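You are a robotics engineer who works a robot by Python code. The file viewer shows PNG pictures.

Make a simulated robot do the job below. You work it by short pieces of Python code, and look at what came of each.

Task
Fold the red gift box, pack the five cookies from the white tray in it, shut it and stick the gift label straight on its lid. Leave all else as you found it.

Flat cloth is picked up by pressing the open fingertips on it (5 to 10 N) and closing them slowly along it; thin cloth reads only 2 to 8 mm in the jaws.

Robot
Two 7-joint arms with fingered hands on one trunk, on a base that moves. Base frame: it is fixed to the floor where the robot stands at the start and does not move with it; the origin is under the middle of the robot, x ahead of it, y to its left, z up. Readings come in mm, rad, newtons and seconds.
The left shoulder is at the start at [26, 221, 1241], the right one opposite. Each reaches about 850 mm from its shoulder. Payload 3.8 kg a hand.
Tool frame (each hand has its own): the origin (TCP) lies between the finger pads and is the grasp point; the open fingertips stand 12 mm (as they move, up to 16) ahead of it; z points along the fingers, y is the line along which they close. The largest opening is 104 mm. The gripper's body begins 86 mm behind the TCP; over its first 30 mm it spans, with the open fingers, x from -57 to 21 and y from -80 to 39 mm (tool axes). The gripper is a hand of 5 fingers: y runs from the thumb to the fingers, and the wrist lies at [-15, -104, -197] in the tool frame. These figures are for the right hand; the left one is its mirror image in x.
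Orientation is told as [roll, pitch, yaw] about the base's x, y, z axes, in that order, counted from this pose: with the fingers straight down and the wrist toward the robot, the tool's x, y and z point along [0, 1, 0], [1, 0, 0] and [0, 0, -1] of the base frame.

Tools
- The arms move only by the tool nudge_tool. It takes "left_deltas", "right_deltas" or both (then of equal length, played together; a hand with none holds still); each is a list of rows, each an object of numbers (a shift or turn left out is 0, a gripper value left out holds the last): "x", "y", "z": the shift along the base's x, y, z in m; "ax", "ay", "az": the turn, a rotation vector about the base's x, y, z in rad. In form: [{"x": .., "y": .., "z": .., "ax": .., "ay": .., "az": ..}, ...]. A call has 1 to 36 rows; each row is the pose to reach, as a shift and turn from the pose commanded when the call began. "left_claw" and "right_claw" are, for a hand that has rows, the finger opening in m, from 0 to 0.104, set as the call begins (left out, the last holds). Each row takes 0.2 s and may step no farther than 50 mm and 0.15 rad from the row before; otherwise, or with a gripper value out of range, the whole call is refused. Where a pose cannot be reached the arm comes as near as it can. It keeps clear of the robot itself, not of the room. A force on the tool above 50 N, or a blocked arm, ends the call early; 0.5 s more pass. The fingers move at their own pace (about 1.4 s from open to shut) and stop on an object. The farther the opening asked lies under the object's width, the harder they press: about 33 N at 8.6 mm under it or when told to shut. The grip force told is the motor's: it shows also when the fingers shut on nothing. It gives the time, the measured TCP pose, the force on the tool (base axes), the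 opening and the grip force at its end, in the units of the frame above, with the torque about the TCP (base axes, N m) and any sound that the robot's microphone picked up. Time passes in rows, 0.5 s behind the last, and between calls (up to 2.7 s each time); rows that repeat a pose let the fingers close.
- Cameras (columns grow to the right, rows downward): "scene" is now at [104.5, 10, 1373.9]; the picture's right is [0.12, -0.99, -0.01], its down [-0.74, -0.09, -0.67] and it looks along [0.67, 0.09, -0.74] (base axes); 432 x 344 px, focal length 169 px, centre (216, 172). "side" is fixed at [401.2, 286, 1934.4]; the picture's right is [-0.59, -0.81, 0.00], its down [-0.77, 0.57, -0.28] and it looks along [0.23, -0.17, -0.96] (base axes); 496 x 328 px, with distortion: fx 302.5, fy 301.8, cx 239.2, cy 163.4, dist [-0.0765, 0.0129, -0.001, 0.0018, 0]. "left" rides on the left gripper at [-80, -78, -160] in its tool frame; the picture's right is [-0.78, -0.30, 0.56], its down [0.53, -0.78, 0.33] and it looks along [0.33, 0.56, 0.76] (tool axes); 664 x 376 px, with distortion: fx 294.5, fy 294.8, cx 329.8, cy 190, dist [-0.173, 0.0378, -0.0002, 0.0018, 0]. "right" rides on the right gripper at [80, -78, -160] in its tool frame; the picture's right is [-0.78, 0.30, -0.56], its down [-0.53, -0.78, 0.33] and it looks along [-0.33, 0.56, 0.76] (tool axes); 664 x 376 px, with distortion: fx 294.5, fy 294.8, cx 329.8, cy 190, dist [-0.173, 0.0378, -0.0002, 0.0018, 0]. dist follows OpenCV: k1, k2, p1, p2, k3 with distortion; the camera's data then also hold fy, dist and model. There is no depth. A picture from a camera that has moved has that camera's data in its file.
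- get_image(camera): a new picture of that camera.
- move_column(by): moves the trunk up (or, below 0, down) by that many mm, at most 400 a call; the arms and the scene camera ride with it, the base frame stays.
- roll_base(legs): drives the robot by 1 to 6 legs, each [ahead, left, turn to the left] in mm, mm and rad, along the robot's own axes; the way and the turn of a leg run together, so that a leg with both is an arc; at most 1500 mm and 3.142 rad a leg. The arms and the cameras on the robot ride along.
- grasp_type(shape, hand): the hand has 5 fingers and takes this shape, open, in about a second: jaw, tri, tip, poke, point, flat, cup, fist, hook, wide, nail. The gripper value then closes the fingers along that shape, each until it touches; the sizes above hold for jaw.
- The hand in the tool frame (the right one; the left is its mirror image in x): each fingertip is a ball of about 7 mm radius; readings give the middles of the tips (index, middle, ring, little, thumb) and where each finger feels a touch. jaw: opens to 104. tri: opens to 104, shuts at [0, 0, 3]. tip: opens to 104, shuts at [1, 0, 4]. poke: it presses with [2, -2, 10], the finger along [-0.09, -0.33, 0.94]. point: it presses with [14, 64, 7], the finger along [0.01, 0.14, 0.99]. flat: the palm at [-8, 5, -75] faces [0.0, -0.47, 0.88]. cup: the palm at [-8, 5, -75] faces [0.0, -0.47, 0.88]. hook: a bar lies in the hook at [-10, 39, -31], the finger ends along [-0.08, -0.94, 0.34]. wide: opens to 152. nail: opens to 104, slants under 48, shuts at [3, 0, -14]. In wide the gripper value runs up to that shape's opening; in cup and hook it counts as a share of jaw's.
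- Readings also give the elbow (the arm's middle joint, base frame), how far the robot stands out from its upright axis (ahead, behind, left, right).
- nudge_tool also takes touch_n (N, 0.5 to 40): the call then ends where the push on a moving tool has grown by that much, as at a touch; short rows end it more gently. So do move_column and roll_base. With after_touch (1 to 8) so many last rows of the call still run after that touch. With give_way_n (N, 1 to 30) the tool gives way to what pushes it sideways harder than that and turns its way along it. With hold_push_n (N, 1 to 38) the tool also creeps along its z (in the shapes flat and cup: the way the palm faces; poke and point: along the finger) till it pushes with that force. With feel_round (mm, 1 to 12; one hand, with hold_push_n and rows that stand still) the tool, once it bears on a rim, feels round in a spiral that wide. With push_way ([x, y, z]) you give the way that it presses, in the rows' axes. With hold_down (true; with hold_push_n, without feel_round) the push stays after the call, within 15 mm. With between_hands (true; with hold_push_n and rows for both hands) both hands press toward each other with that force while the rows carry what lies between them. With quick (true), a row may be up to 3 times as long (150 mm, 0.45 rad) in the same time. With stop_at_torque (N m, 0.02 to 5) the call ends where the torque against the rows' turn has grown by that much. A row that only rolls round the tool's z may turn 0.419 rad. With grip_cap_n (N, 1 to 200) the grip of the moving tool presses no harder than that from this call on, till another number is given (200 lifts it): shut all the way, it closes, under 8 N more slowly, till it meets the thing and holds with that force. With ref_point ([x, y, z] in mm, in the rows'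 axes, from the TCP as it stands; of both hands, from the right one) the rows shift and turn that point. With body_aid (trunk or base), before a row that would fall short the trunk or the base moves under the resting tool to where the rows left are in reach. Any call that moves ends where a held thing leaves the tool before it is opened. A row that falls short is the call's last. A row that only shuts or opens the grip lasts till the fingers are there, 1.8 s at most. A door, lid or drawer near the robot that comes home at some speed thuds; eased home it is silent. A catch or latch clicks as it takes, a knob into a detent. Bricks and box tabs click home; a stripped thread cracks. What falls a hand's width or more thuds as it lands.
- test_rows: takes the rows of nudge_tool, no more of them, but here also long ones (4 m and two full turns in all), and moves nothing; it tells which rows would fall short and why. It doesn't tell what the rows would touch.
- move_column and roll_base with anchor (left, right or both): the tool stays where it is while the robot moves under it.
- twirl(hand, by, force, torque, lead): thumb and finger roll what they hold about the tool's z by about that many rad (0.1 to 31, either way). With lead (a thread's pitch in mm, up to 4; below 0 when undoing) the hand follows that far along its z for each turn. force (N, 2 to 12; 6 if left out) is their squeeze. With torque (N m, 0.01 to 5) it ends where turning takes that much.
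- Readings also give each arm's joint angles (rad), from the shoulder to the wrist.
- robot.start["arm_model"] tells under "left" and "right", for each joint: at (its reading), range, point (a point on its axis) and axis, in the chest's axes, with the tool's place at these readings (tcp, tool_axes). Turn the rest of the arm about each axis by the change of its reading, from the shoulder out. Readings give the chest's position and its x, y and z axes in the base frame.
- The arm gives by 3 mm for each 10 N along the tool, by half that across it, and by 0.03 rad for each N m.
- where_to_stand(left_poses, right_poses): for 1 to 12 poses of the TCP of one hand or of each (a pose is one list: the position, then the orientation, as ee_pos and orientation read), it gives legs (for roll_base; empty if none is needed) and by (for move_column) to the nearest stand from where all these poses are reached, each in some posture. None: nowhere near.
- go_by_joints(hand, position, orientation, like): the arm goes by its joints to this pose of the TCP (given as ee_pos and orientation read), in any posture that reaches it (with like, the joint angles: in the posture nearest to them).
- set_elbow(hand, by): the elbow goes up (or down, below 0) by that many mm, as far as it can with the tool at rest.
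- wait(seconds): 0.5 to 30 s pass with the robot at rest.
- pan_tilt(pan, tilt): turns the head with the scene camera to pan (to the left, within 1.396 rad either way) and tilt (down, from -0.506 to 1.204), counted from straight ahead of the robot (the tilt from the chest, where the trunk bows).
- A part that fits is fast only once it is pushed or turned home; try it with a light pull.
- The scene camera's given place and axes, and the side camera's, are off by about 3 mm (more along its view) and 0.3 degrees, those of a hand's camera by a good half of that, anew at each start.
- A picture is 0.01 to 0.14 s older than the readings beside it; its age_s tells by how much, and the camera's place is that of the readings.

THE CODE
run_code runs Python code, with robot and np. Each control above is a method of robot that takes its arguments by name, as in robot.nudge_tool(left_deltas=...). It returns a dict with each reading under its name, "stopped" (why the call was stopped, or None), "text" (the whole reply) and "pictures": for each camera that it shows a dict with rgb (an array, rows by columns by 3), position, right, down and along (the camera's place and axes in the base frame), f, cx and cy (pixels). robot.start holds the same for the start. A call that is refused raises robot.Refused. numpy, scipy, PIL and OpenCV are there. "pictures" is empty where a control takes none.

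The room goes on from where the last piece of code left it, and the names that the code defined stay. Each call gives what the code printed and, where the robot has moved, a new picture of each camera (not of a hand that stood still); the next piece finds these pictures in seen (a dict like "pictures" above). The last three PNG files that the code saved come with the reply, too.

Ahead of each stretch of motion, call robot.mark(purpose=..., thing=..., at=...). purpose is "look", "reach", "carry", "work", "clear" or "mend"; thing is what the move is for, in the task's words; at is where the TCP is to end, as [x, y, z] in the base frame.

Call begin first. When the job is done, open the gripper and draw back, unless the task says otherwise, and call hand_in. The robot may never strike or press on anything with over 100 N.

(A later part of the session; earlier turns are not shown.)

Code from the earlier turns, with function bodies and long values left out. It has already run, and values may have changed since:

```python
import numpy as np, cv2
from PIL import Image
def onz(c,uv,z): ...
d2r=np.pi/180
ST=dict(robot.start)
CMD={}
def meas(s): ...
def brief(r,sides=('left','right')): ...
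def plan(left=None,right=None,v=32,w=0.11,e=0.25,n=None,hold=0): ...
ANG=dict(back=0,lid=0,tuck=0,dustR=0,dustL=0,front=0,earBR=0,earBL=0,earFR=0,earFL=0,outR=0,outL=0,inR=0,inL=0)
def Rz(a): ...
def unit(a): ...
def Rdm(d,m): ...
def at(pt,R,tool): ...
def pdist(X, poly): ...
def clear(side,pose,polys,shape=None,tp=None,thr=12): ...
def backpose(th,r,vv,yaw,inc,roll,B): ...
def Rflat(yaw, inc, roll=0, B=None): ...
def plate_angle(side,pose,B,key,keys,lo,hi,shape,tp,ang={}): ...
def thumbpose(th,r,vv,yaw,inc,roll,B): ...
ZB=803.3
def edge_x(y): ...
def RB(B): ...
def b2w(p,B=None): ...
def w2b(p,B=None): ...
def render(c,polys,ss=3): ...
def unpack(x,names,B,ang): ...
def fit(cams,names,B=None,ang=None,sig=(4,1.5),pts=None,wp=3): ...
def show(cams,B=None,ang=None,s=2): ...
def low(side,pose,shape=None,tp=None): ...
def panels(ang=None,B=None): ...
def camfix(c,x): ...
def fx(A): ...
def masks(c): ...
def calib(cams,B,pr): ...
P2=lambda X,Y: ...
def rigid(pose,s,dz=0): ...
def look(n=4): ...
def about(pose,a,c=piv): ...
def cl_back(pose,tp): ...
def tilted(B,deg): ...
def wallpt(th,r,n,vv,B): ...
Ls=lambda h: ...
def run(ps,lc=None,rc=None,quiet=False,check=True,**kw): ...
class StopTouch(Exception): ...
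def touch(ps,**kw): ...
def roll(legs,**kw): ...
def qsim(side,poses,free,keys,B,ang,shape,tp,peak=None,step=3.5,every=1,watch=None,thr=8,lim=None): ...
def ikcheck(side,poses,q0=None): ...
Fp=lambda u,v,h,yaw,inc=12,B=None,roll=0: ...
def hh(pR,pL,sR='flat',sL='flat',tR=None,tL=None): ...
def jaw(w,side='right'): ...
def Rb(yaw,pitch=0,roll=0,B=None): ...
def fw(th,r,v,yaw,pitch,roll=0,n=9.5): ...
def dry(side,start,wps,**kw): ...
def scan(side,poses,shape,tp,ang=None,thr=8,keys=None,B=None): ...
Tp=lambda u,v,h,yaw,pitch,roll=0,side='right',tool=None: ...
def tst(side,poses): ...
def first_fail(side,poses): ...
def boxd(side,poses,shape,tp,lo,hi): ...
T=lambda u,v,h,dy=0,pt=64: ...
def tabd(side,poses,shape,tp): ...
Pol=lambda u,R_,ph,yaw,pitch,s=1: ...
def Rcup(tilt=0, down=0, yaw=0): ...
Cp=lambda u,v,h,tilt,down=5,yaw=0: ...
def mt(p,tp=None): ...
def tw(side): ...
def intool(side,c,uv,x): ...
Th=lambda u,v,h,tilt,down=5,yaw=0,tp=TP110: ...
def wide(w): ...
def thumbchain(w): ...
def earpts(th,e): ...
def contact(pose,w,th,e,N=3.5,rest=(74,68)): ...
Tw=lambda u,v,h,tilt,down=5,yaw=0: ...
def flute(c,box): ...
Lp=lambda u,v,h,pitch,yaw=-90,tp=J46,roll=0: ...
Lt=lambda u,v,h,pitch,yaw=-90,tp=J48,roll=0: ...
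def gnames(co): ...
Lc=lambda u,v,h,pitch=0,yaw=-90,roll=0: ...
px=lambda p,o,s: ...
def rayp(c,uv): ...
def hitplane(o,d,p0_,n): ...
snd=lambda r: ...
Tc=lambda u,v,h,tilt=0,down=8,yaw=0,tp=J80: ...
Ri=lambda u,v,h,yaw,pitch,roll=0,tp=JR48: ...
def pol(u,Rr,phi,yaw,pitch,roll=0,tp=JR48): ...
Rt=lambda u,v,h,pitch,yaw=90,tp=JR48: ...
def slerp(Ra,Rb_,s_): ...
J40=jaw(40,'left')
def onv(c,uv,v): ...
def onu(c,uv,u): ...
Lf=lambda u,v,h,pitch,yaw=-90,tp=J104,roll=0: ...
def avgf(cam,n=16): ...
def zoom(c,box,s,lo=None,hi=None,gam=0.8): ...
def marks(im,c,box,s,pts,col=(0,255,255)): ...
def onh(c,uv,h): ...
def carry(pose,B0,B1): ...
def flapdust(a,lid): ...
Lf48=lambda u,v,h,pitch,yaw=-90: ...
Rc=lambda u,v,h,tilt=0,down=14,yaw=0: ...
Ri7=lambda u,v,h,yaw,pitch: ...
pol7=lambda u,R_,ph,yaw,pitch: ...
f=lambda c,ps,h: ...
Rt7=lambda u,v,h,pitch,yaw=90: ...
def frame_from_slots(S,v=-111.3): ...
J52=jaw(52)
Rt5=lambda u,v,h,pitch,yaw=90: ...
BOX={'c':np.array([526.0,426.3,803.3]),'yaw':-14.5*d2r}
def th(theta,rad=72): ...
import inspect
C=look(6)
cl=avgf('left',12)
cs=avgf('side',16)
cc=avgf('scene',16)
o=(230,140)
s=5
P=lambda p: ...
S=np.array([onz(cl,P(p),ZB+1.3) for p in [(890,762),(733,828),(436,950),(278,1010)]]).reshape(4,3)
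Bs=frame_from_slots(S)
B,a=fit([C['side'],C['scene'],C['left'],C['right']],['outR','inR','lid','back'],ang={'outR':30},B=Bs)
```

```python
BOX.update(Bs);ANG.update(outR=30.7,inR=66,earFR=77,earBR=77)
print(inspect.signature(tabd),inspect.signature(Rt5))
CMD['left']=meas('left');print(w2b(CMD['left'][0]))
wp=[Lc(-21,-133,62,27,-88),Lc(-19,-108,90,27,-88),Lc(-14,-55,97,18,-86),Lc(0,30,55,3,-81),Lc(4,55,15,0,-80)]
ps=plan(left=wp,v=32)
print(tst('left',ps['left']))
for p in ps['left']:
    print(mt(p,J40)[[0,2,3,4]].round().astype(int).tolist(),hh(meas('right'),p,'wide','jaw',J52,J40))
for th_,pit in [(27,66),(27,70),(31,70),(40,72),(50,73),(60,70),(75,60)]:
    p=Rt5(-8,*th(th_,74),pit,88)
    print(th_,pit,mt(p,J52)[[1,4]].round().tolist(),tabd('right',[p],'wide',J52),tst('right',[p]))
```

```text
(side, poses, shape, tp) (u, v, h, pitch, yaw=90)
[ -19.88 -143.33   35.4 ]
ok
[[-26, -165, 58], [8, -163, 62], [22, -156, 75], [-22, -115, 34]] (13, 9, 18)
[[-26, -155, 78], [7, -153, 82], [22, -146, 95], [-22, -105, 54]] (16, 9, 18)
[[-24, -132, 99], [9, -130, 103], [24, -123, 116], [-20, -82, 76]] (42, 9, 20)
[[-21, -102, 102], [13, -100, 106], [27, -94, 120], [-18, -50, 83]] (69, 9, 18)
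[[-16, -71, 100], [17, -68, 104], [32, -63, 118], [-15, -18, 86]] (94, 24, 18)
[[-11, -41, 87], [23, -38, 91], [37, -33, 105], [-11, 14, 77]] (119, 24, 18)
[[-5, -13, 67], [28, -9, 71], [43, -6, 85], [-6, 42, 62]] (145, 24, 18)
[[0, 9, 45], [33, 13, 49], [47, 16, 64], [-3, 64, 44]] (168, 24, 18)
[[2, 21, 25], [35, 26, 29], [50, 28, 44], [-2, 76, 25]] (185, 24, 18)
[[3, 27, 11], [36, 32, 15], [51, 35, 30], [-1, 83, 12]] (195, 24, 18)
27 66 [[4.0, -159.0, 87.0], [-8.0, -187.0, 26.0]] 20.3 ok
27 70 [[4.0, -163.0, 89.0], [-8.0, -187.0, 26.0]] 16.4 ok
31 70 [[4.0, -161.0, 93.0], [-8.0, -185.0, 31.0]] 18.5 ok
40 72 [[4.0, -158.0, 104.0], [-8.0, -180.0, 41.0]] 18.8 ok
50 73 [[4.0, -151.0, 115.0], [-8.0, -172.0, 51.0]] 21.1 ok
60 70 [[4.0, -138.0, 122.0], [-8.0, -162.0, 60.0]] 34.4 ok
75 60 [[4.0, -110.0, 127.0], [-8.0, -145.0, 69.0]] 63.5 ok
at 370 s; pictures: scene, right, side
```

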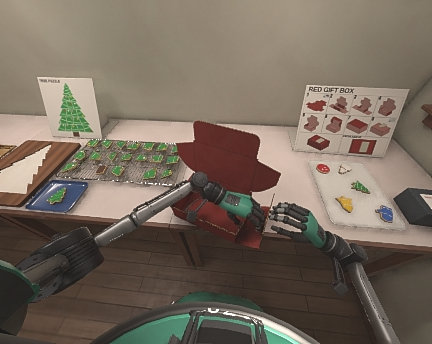

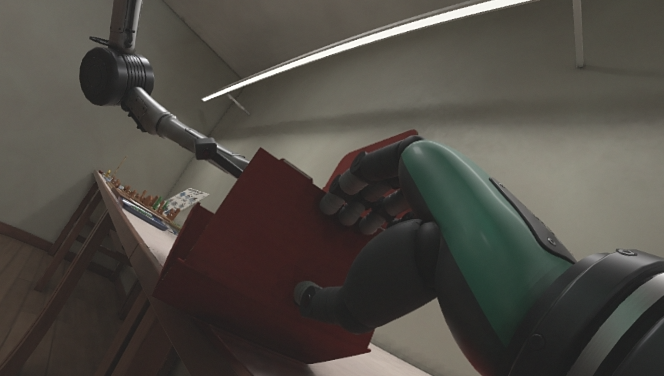

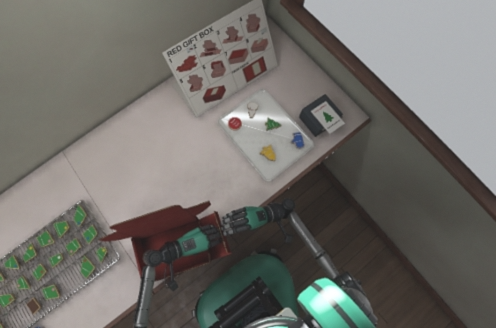

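```python
robot.mark(purpose='mend',thing='red gift box',at=Lc(4,55,8)[0].tolist())
wp=[Lc(-21,-133,62,27,-88),Lc(-19,-108,90,27,-88),Lc(-14,-55,97,18,-86),Lc(0,30,55,3,-81),Lc(4,55,14,0,-80)]
r=run(plan(left=wp,v=32),lc=40)
r=run({'left':[CMD['left']]*8},hold_push_n=12,hold_down=True)
print(w2b(meas('left')[0]),r.get('left_touch'))
C=look(4)
B,a=fit([C['side'],C['scene'],C['left'],C['right']],['x','y','yaw','outR','inR'])
show(C,B,a)
```

```text
t 373.0 stopped: None
  left pos [563.2 524.4 818.5] rpy [0.001, 0.003, -1.697] F [0.3, -0.5, 0.2] M [-0.01, -0.01, 0.05] w 39.6 g 0.0 cmd-meas [ 0.9   2.66 -1.2 ]
   | left joints allow a turn about the tool's z of: [2.094, -3.142]
t 375.1 stopped: None
  left pos [563.2 521.5 813.5] rpy [0.005, -0.008, -1.699] F [-0.9, -1.9, 11.5] M [-0.2, 0.13, -0.07] w 35.3 g 0.1 cmd-meas [0. 0. 0.]
   | left_mean force: [-0.61, 0.19, 10.38]
   | left_still pressing with: 12
   | left_touch: [[-9.6, 25.1, 11.9], [7.2, 22.9, 11.9], -, -, [-3.9, -22.4, 10.5]]
   | right_mean force: [-0.04, -0.38, 0.27]
   | right_touch: [[10.4, 34.8, 12.1], -, -, -, -]
   | left joints allow a turn about the tool's z of: [2.094, -3.316]
[ 4.77 49.42 10.2 ] [[-9.6, 25.1, 11.9], [7.2, 22.9, 11.9], None, None, [-3.9, -22.4, 10.5]]
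{'x': 545.8, 'y': 476.4, 'yaw': -17.5, 'outR': 29.5, 'inR': 64.1}
at 375 s; pictures: scene, left, side, left_o.png, right_o.png, fixed_o.png
```

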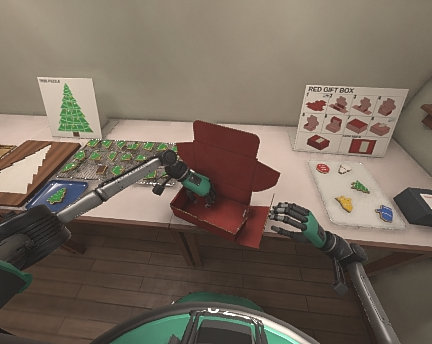

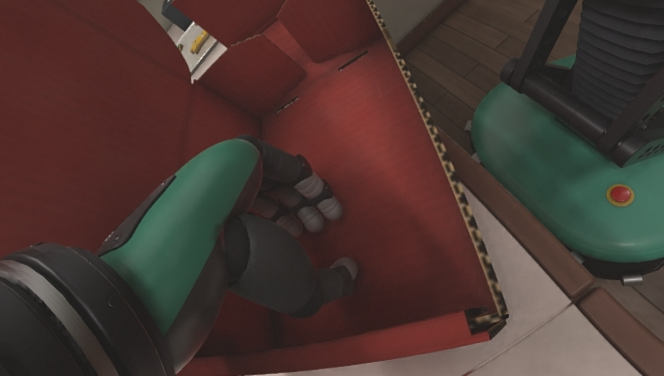

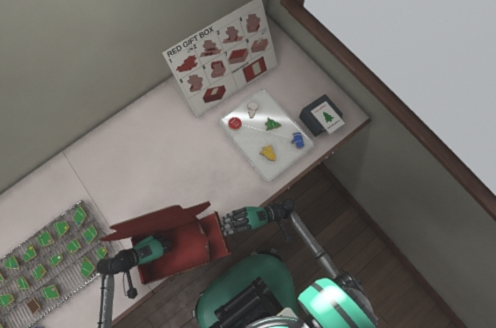

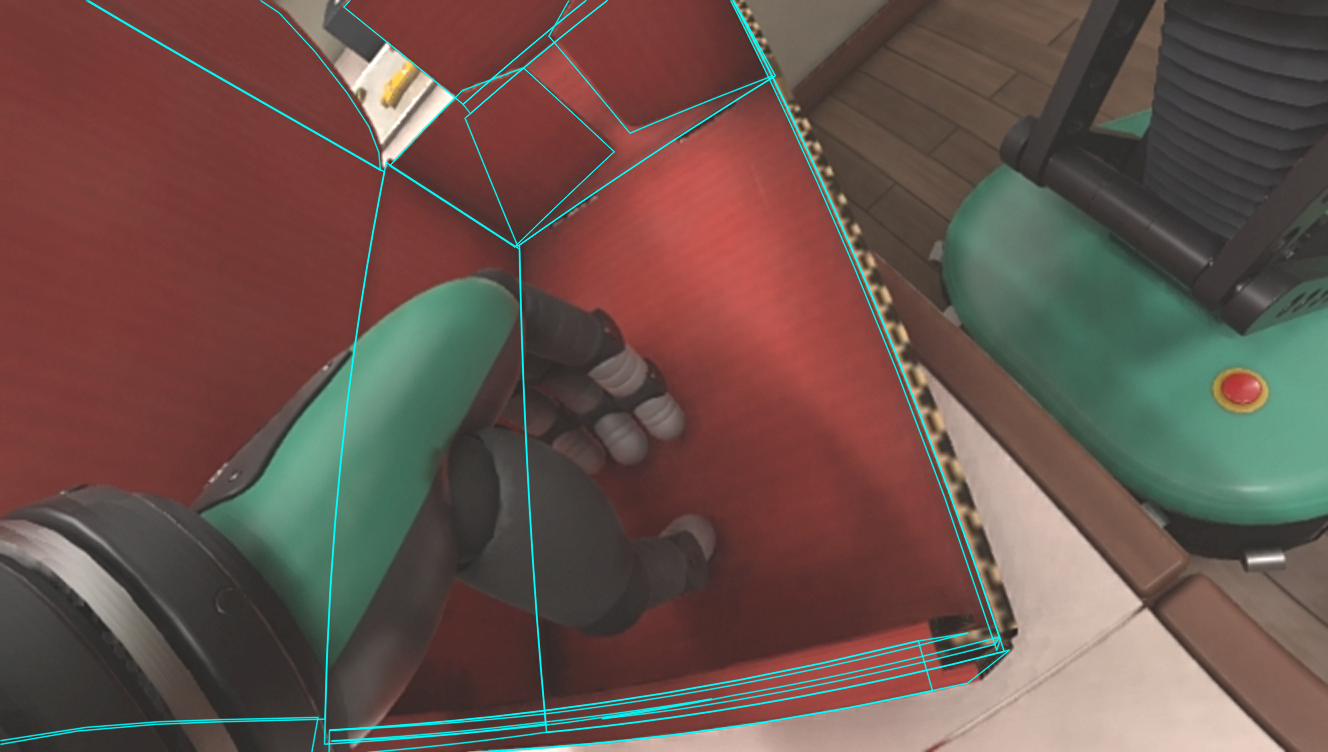

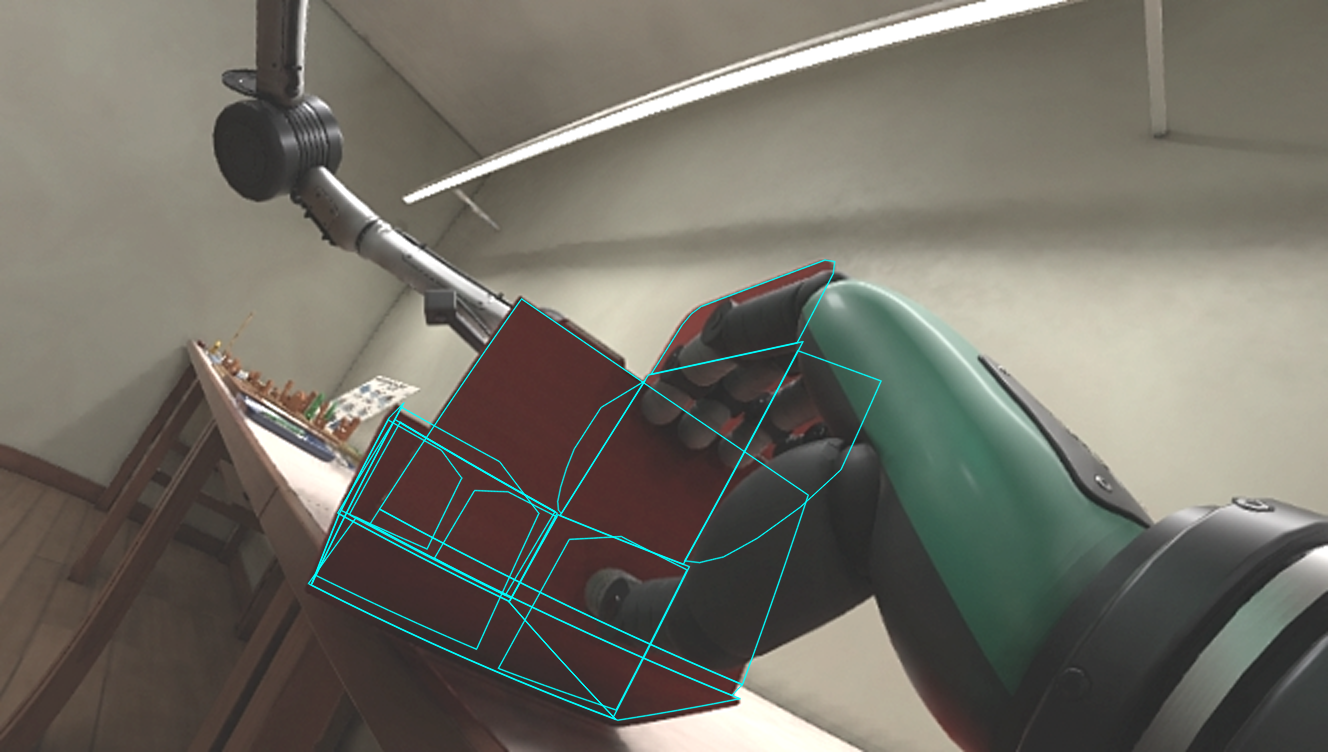

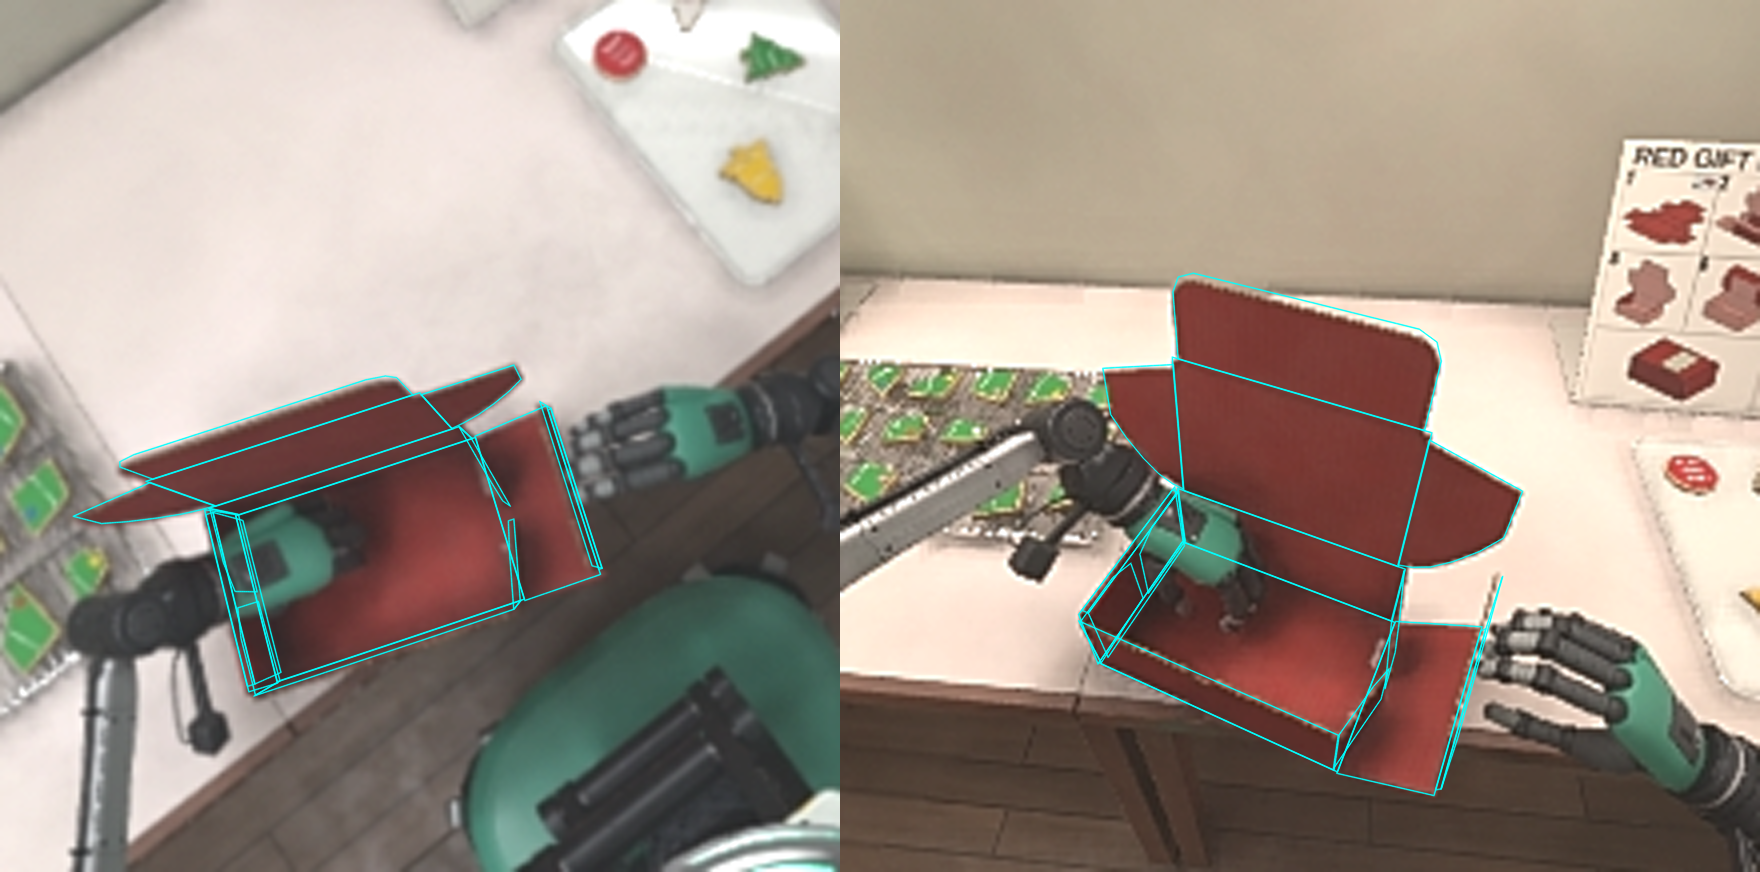

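```python
BOX['c'][:2]=[544.6,475.9];BOX['yaw']=-17.2*d2r
CMD['right']=meas('right')
robot.mark(purpose='work',thing='red gift box',at=Rt5(-4,*th(48,74),73,88)[0].tolist())
wp=[Rt5(-5,-208,38,73,88),Rt5(-4,-192,26,73,88)]
ps=plan(right=wp,v=20);print(tabd('right',ps['right'],'wide',J52))
r=run(ps)
wp=[Rt5(-4,*th(31,74),73,88),Rt5(-4,*th(39,74),74,88),Rt5(-4,*th(48,74),74,88)]
ps=plan(right=wp,v=6,e=0);print(tabd('right',ps['right'],'wide',J52),len(ps['right']))
print(touch(ps,touch_n=8))
C=look(4)
B,a=fit([C['side'],C['scene'],C['left'],C['right']],['x','y','yaw','outR','inR'],ang={'outR':45,'inR':85})
show(C,B,a)
```

```text
9.1
t 376.3 stopped: None
  right pos [486.5 300.1 861.9] rpy [-0.001, -1.28, 1.237] F [-0.5, -0.8, 1.1] M [0.03, -0.01, -0.04] w 52.2 g 0.1 cmd-meas [-0.01  0.7   0.65]
   | left_still pressing with: 12
   | left_touch: [[-9.5, 26.7, 11.6], -, -, -, [-3.6, -34.0, 11.6]]
   | right_touch: [[10.1, 36.1, 13.0], [-6.6, 32.9, 11.7], -, -, -]
   | right joints allow a turn about the tool's z of: [2.094, -1.396]
9.3 6
t 378.1 stopped: None
  right pos [493.8 317.2 886. ] rpy [-0.013, -1.289, 1.247] F [-1.9, -0.9, 0.1] M [-0.01, -0.03, 0.01] w 52.6 g 0.0 cmd-meas [-1.96  0.95  0.04]
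   | left_still pressing with: 12
   | left_touch: [[-10.2, 29.0, 13.0], -, -, -, [-3.1, -30.7, 11.7]]
   | right_touch: [-, [-7.3, 32.3, 12.3], -, -, [-0.6, -29.0, 6.5]]
   | right joints allow a turn about the tool's z of: [2.094, -1.571]
False
{'x': 545.4, 'y': 476.4, 'yaw': -17.2, 'outR': 45.7, 'inR': 75.1}
at 378 s; pictures: scene, right, left, side, left_o.png, right_o.png, fixed_o.png
```

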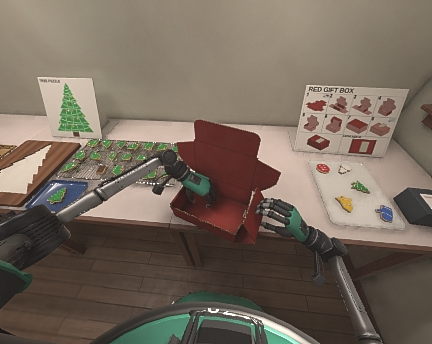

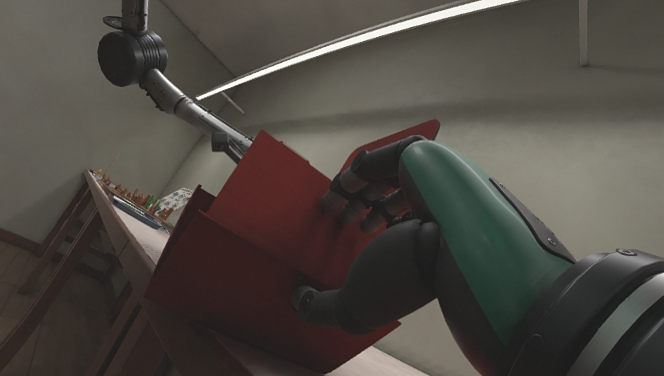

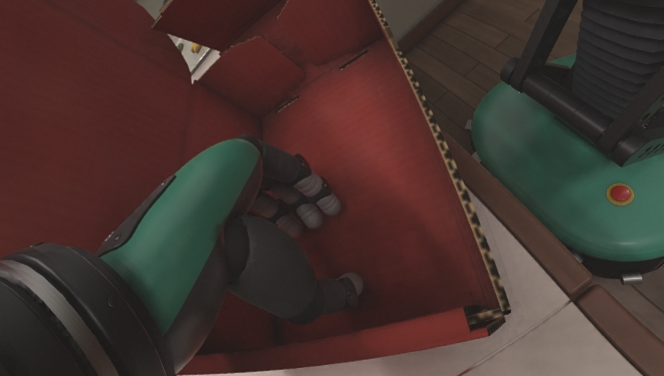

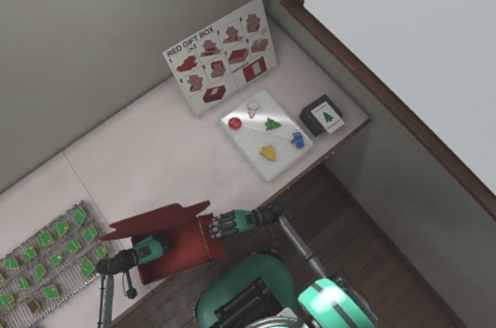

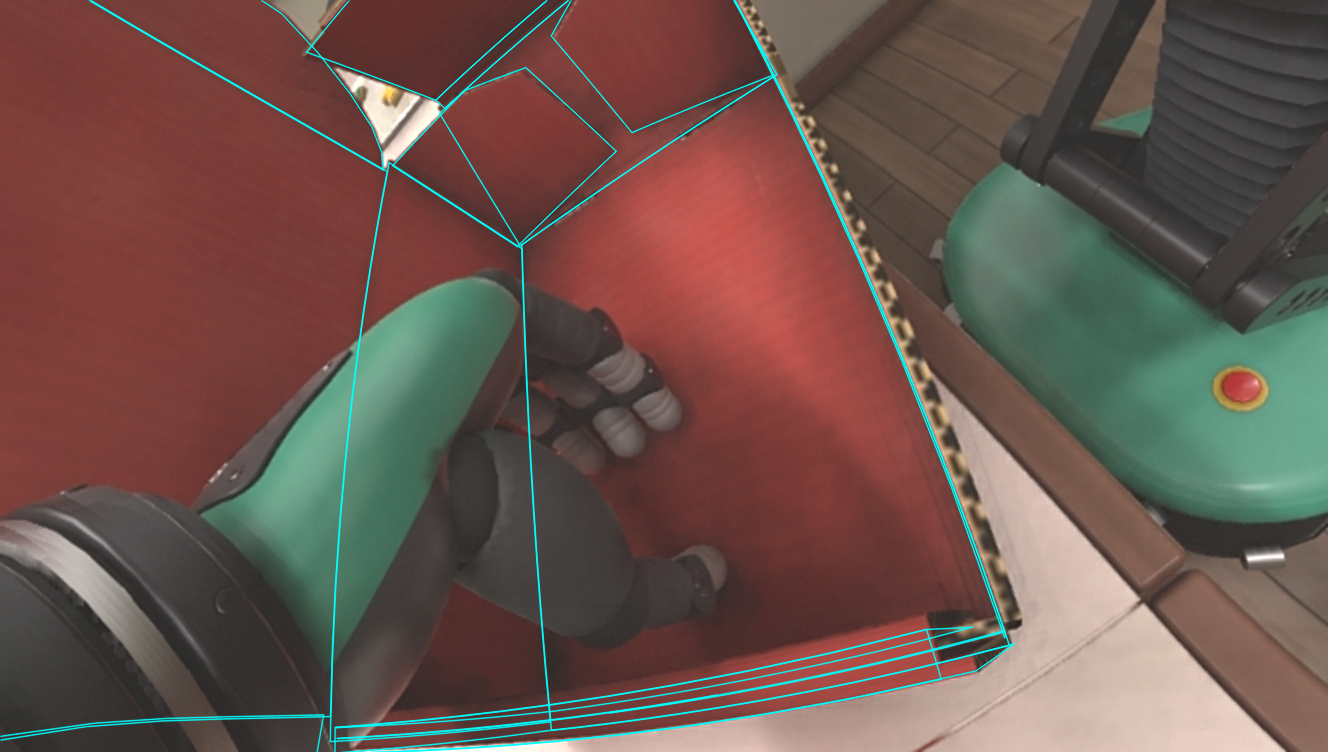

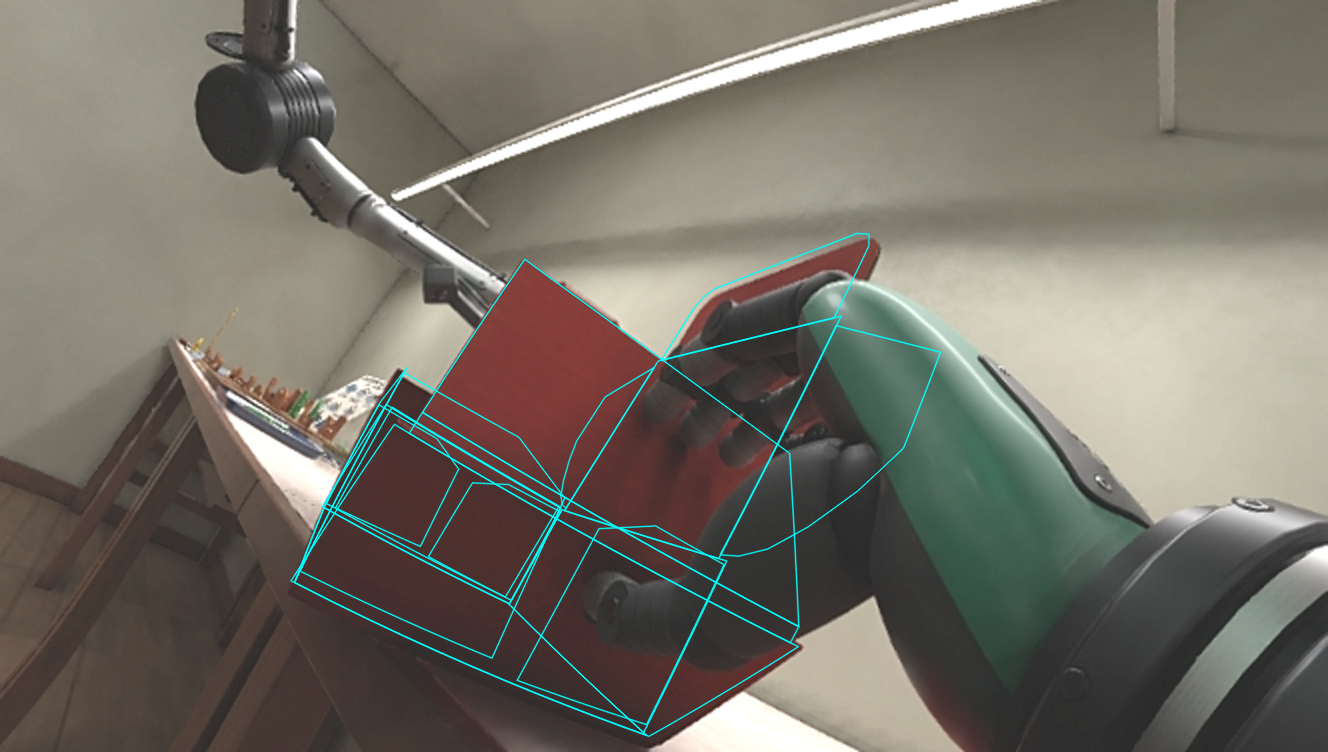

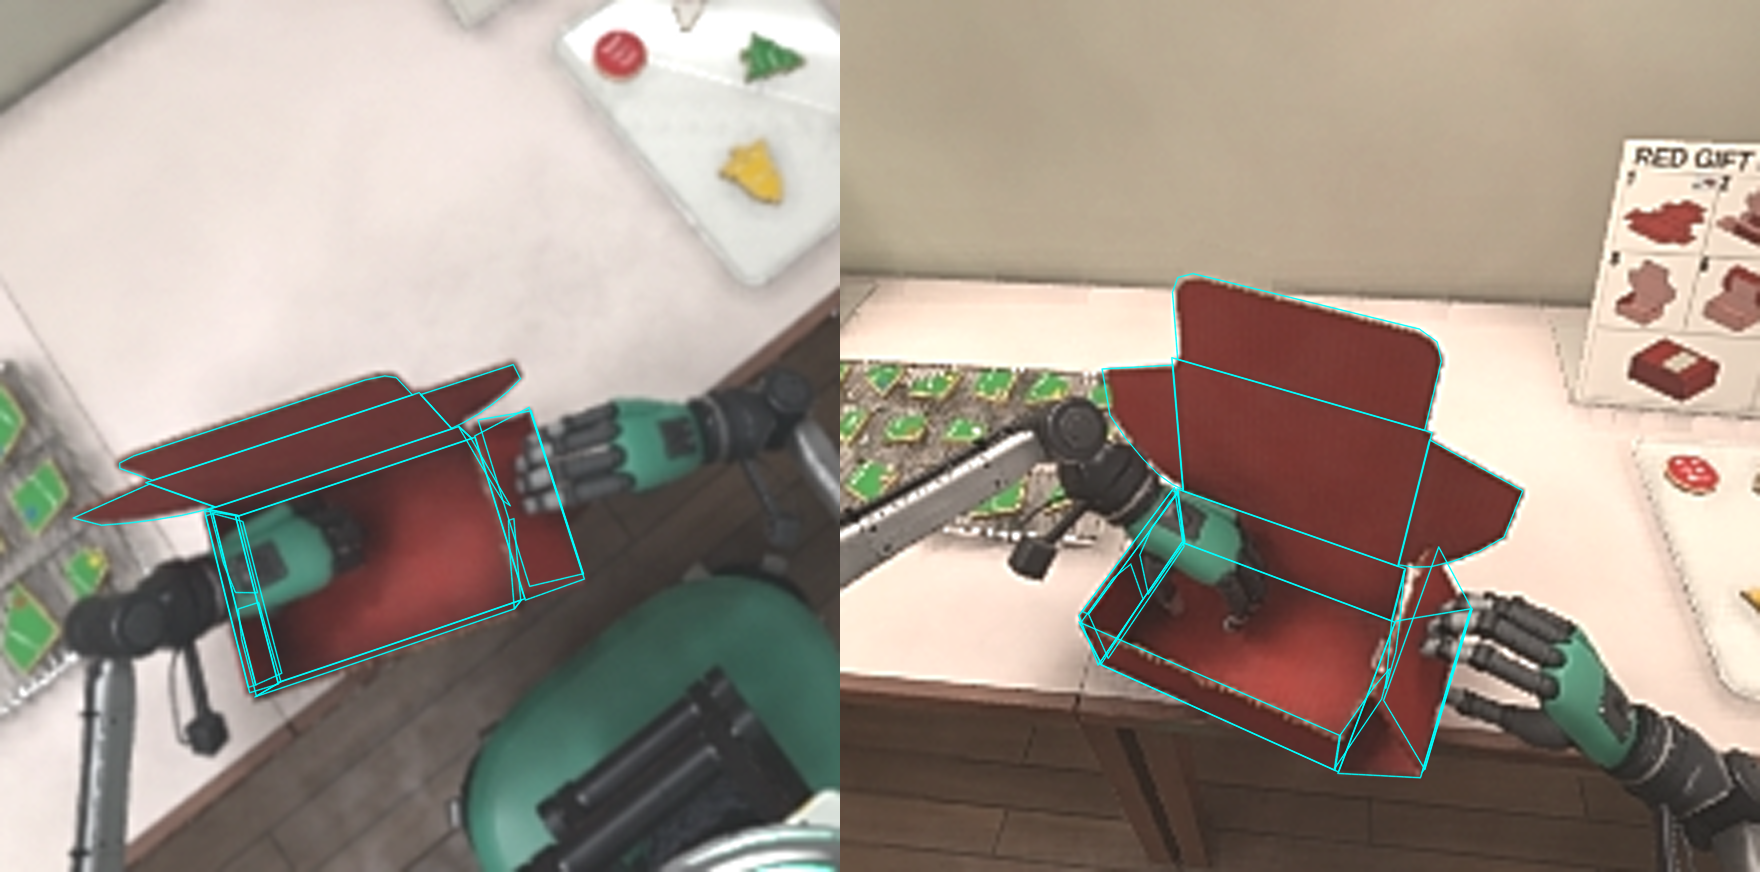

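```python
cl2=avgf('left',12)
Image.fromarray(zoom(cl2,(170,0,410,150),6,lo=8,hi=110)).save('z1.png')
brief(r) if False else None
print(ST['left_ft_force'],ST['right_ft_force'],ST['left_fingertips'])
```

```text
[1.2, -0.3, 11.6] [-1.9, -0.9, 0.1] [[-6.3, 27.6, 3.7], [10.2, 26.9, 4.3], [26.9, 28.0, 0.8], [41.9, 28.7, -12.3], [-0.1, -27.0, 3.4]]
at 378 s; pictures: z1.png
```

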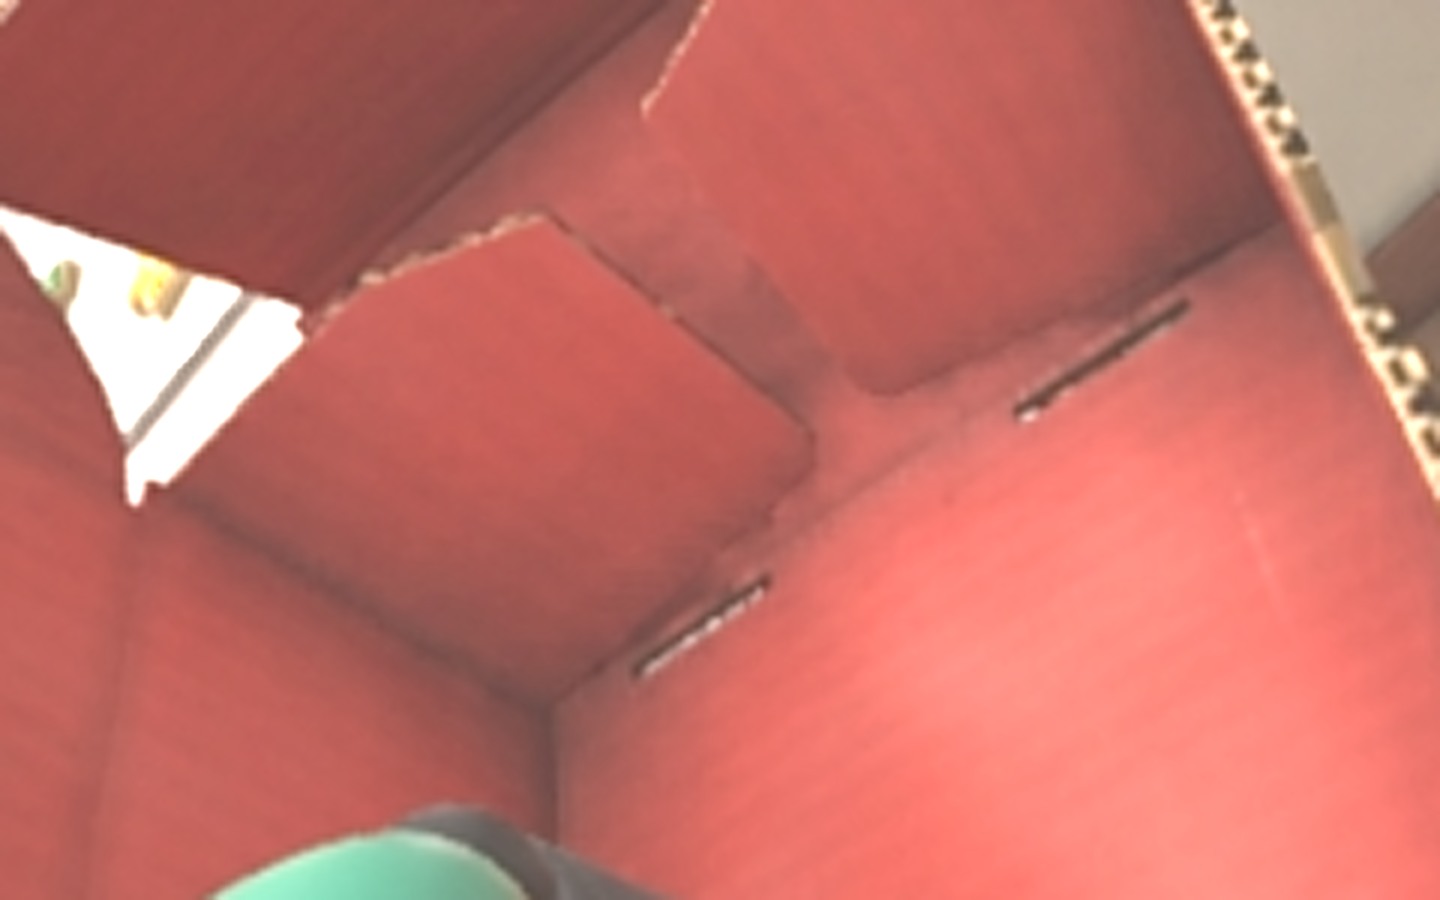

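```python
wp=[Rt5(-3,*th(61,73),69,88),Rt5(-1,*th(76,72),59,89),Rt5(1,-130,70,48,90),Rt5(1,-127.5,69,35,90),Rt5(1,-127,67,23,90)]
ps=plan(right=wp,v=12,w=0.09)
print(len(ps['right']),tst('right',ps['right']),min(hh(p,meas('left'),'wide','jaw',J52,J40)[0] for p in ps['right']))
robot.mark(purpose='work',thing='red gift box',at=wp[-1][0].tolist())
r=run(ps)
print(tw('right'))
C=look(4)
B,a=fit([C['side'],C['scene'],C['left'],C['right']],['x','y','yaw','outR','inR'],ang={'outR':88,'inR':85,'earFR':89,'earBR':89})
show(C,B,a)
```

```text
13 ok 63
t 381.2 stopped: None
  right pos [518.6 381.7 884.9] rpy [-0.002, -0.401, 1.271] F [-1.1, -0.3, 1.9] M [-0.01, -0.01, 0.05] w 52.5 g 0.0 cmd-meas [-1.63  1.55  0.99]
   | left_still pressing with: 12
   | left_touch: [[-9.3, 27.5, 12.2], [6.6, 26.1, 12.2], -, -, [-3.7, -30.8, 11.9]]
   | right_touch: [-, [-9.4, 32.8, 11.8], -, -, -]
   | right joints allow a turn about the tool's z of: [1.222, -2.967]
[None, [12.4, -62.9, 83.6], None, None, None]
{'x': 546.3, 'y': 476.2, 'yaw': -18.0, 'outR': 86.3, 'inR': 164.1}
at 381 s; pictures: scene, right, side, left_o.png, right_o.png, fixed_o.png
```

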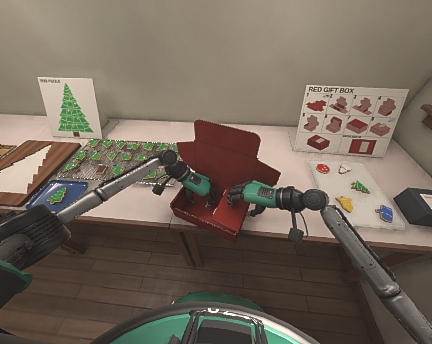

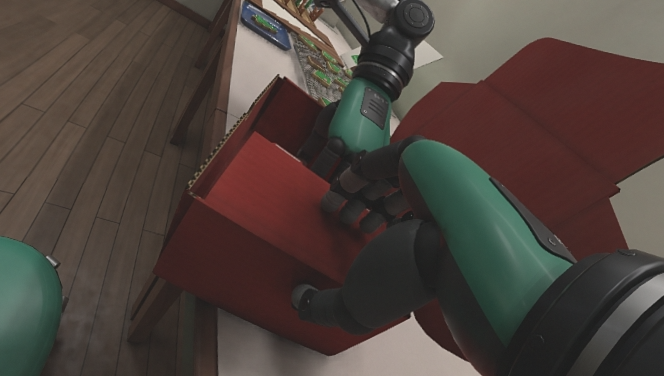

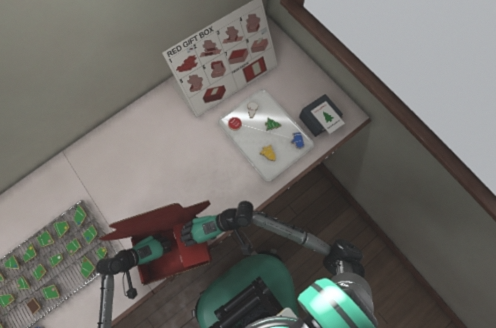

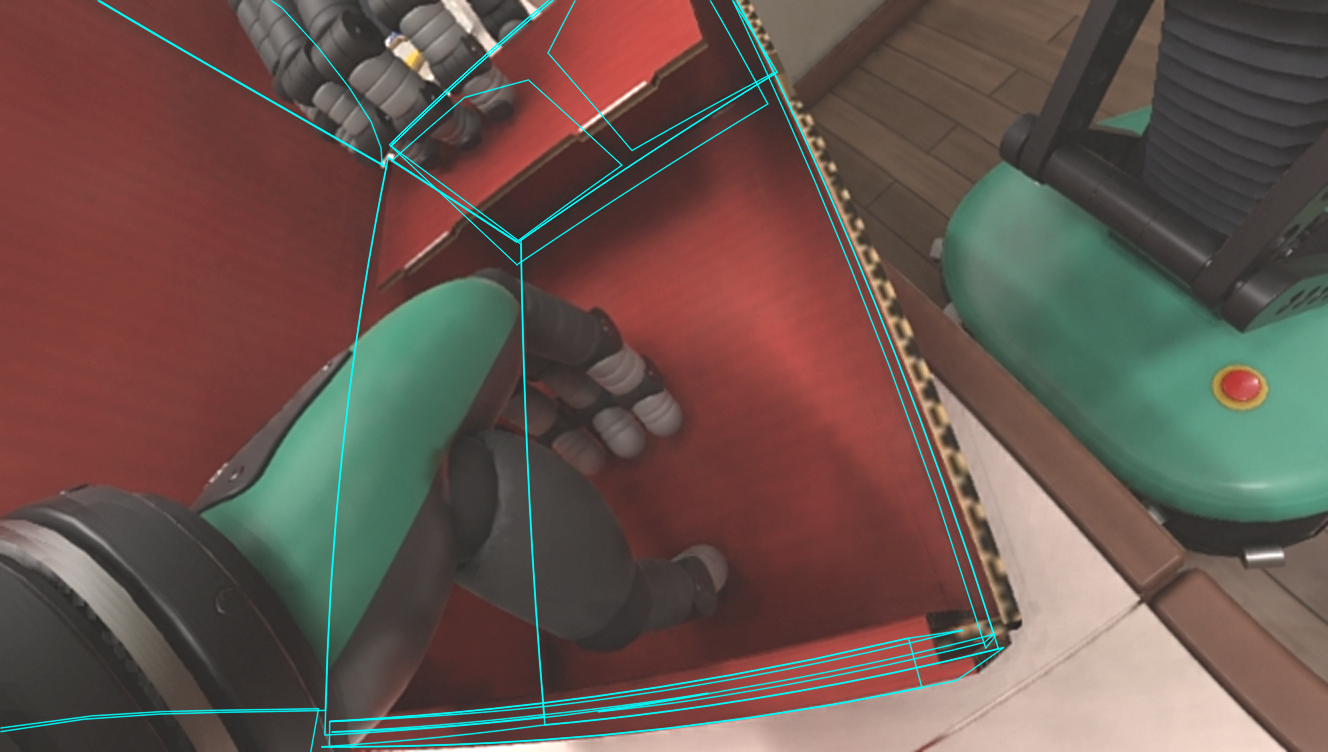

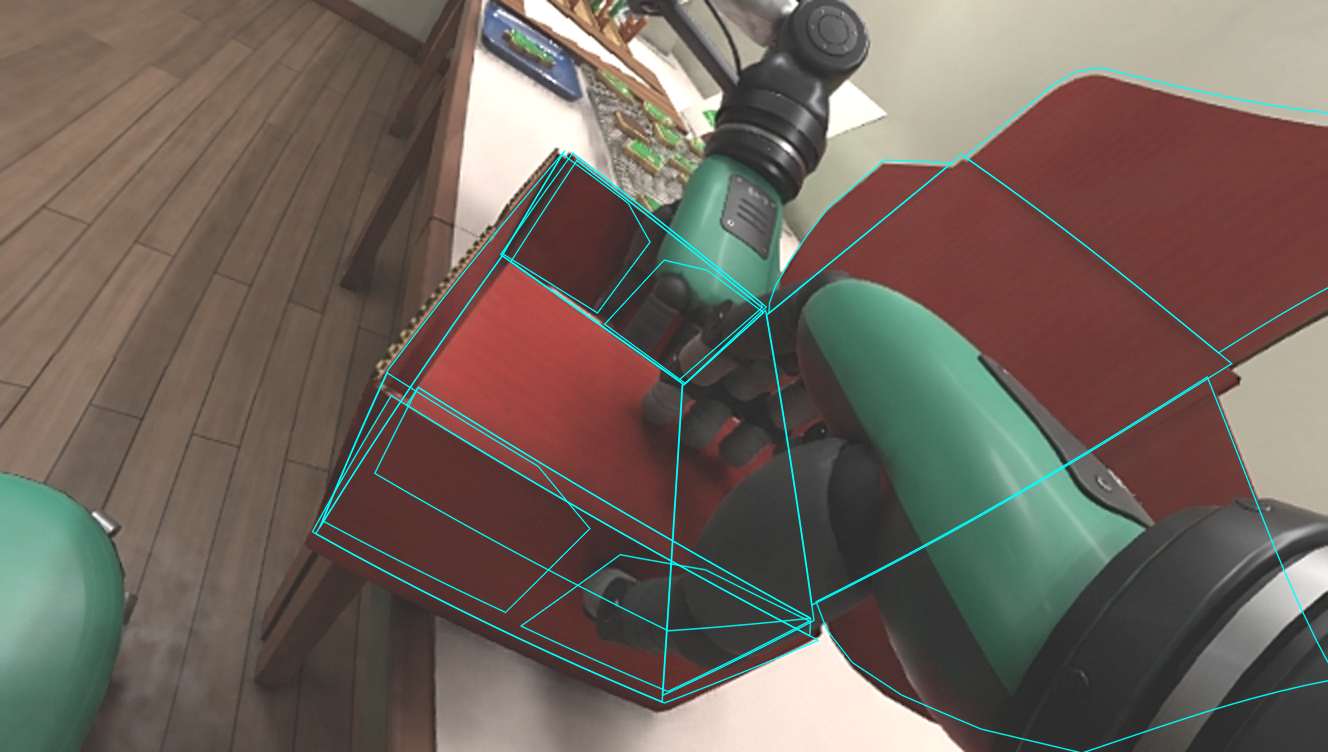

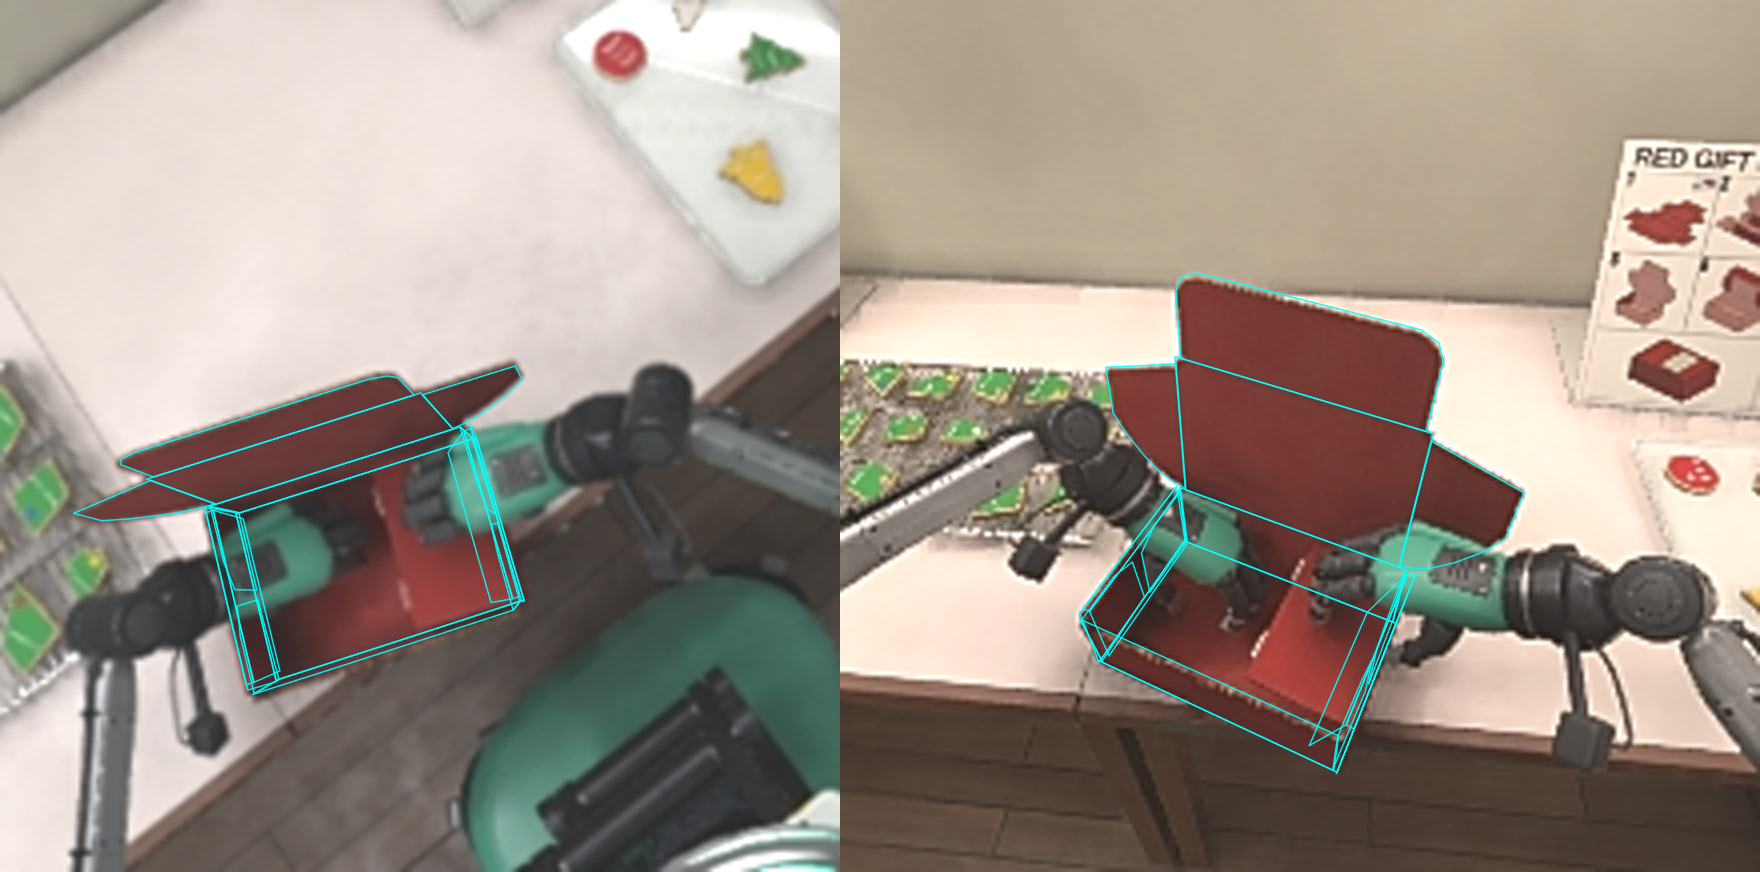

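```python
ANG.update(outR=90,earFR=90,earBR=90,inR=92)
J34R=jaw(34)
wp=[Rt5(1,-126.5,61,12,90),Rt5(1,-126.5,48,6,90),Rt5(1,-126.5,38,4.5,90)]
ps=plan(right=wp,v=10,w=0.08)
print(len(ps['right']),tst('right',ps['right']),min(hh(p,meas('left'),'wide','jaw',J52,J40)[0] for p in ps['right']))
robot.mark(purpose='work',thing='red gift box',at=Rt(1,-126.5,24,3,90,J34R)[0].tolist())
r=run(ps);print(tw('right'),snd(r))
wp=[Rt(1,-126.5,24,3,90,J34R)]
ps=plan(right=wp,n=4)
r=run(ps,rc=34);print(tw('right'),snd(r),ST['right_fingertips'])
C=look(4)
show({k:C[k] for k in ['left','right']},BOX,{**ANG,'inR':155})
```

```text
7 ok 35
t 383.1 stopped: None
  right pos [520.1 387.  847.9] rpy [-0.001, -0.081, 1.268] F [-0.6, -2.7, 3.1] M [0.0, 0.01, -0.03] w 53.5 g 0.1 cmd-meas [-1.99 -0.05 -1.44]
   | left_still pressing with: 12
   | left_touch: [[-10.1, 29.6, 11.4], -, -, -, [-4.2, -31.9, 12.8]]
   | right_touch: [[5.9, 28.4, 8.3], [-11.4, 33.0, 12.0], -, -, [-0.2, -29.3, 3.6]]
   | right joints allow a turn about the tool's z of: [1.571, -2.967]
[[-2.9, -63.2, 38.6], [14.4, -58.3, 35.3], None, None, [3.0, -121.1, 38.6]] []
t 384.5 stopped: None
  right pos [517.2 382.  831.7] rpy [-0.003, -0.052, 1.271] F [0.7, 1.7, 2.3] M [0.01, -0.03, 0.01] w 29.5 g 2.6 cmd-meas [-1.71 -3.52 -0.42]
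   | left_still pressing with: 12
   | left_touch: [[-10.0, 29.1, 12.6], -, -, -, [-3.3, -32.1, 12.1]]
   | right_touch: [[6.4, 15.0, 5.5], -, [-27.4, 13.9, 1.0], -, -]
   | right joints allow a turn about the tool's z of: [1.571, -2.967]
[[-4.8, -82.5, 23.7], None, [29.0, -83.9, 28.2], None, None] [] [[6.0, 20.7, 4.1], [-11.1, 20.9, 3.4], [-28.1, 19.7, -0.2], [-42.0, 21.1, -11.6], [-0.9, -17.6, 2.4]]
at 384 s; pictures: scene, right, left, side, left_o.png, right_o.png
```

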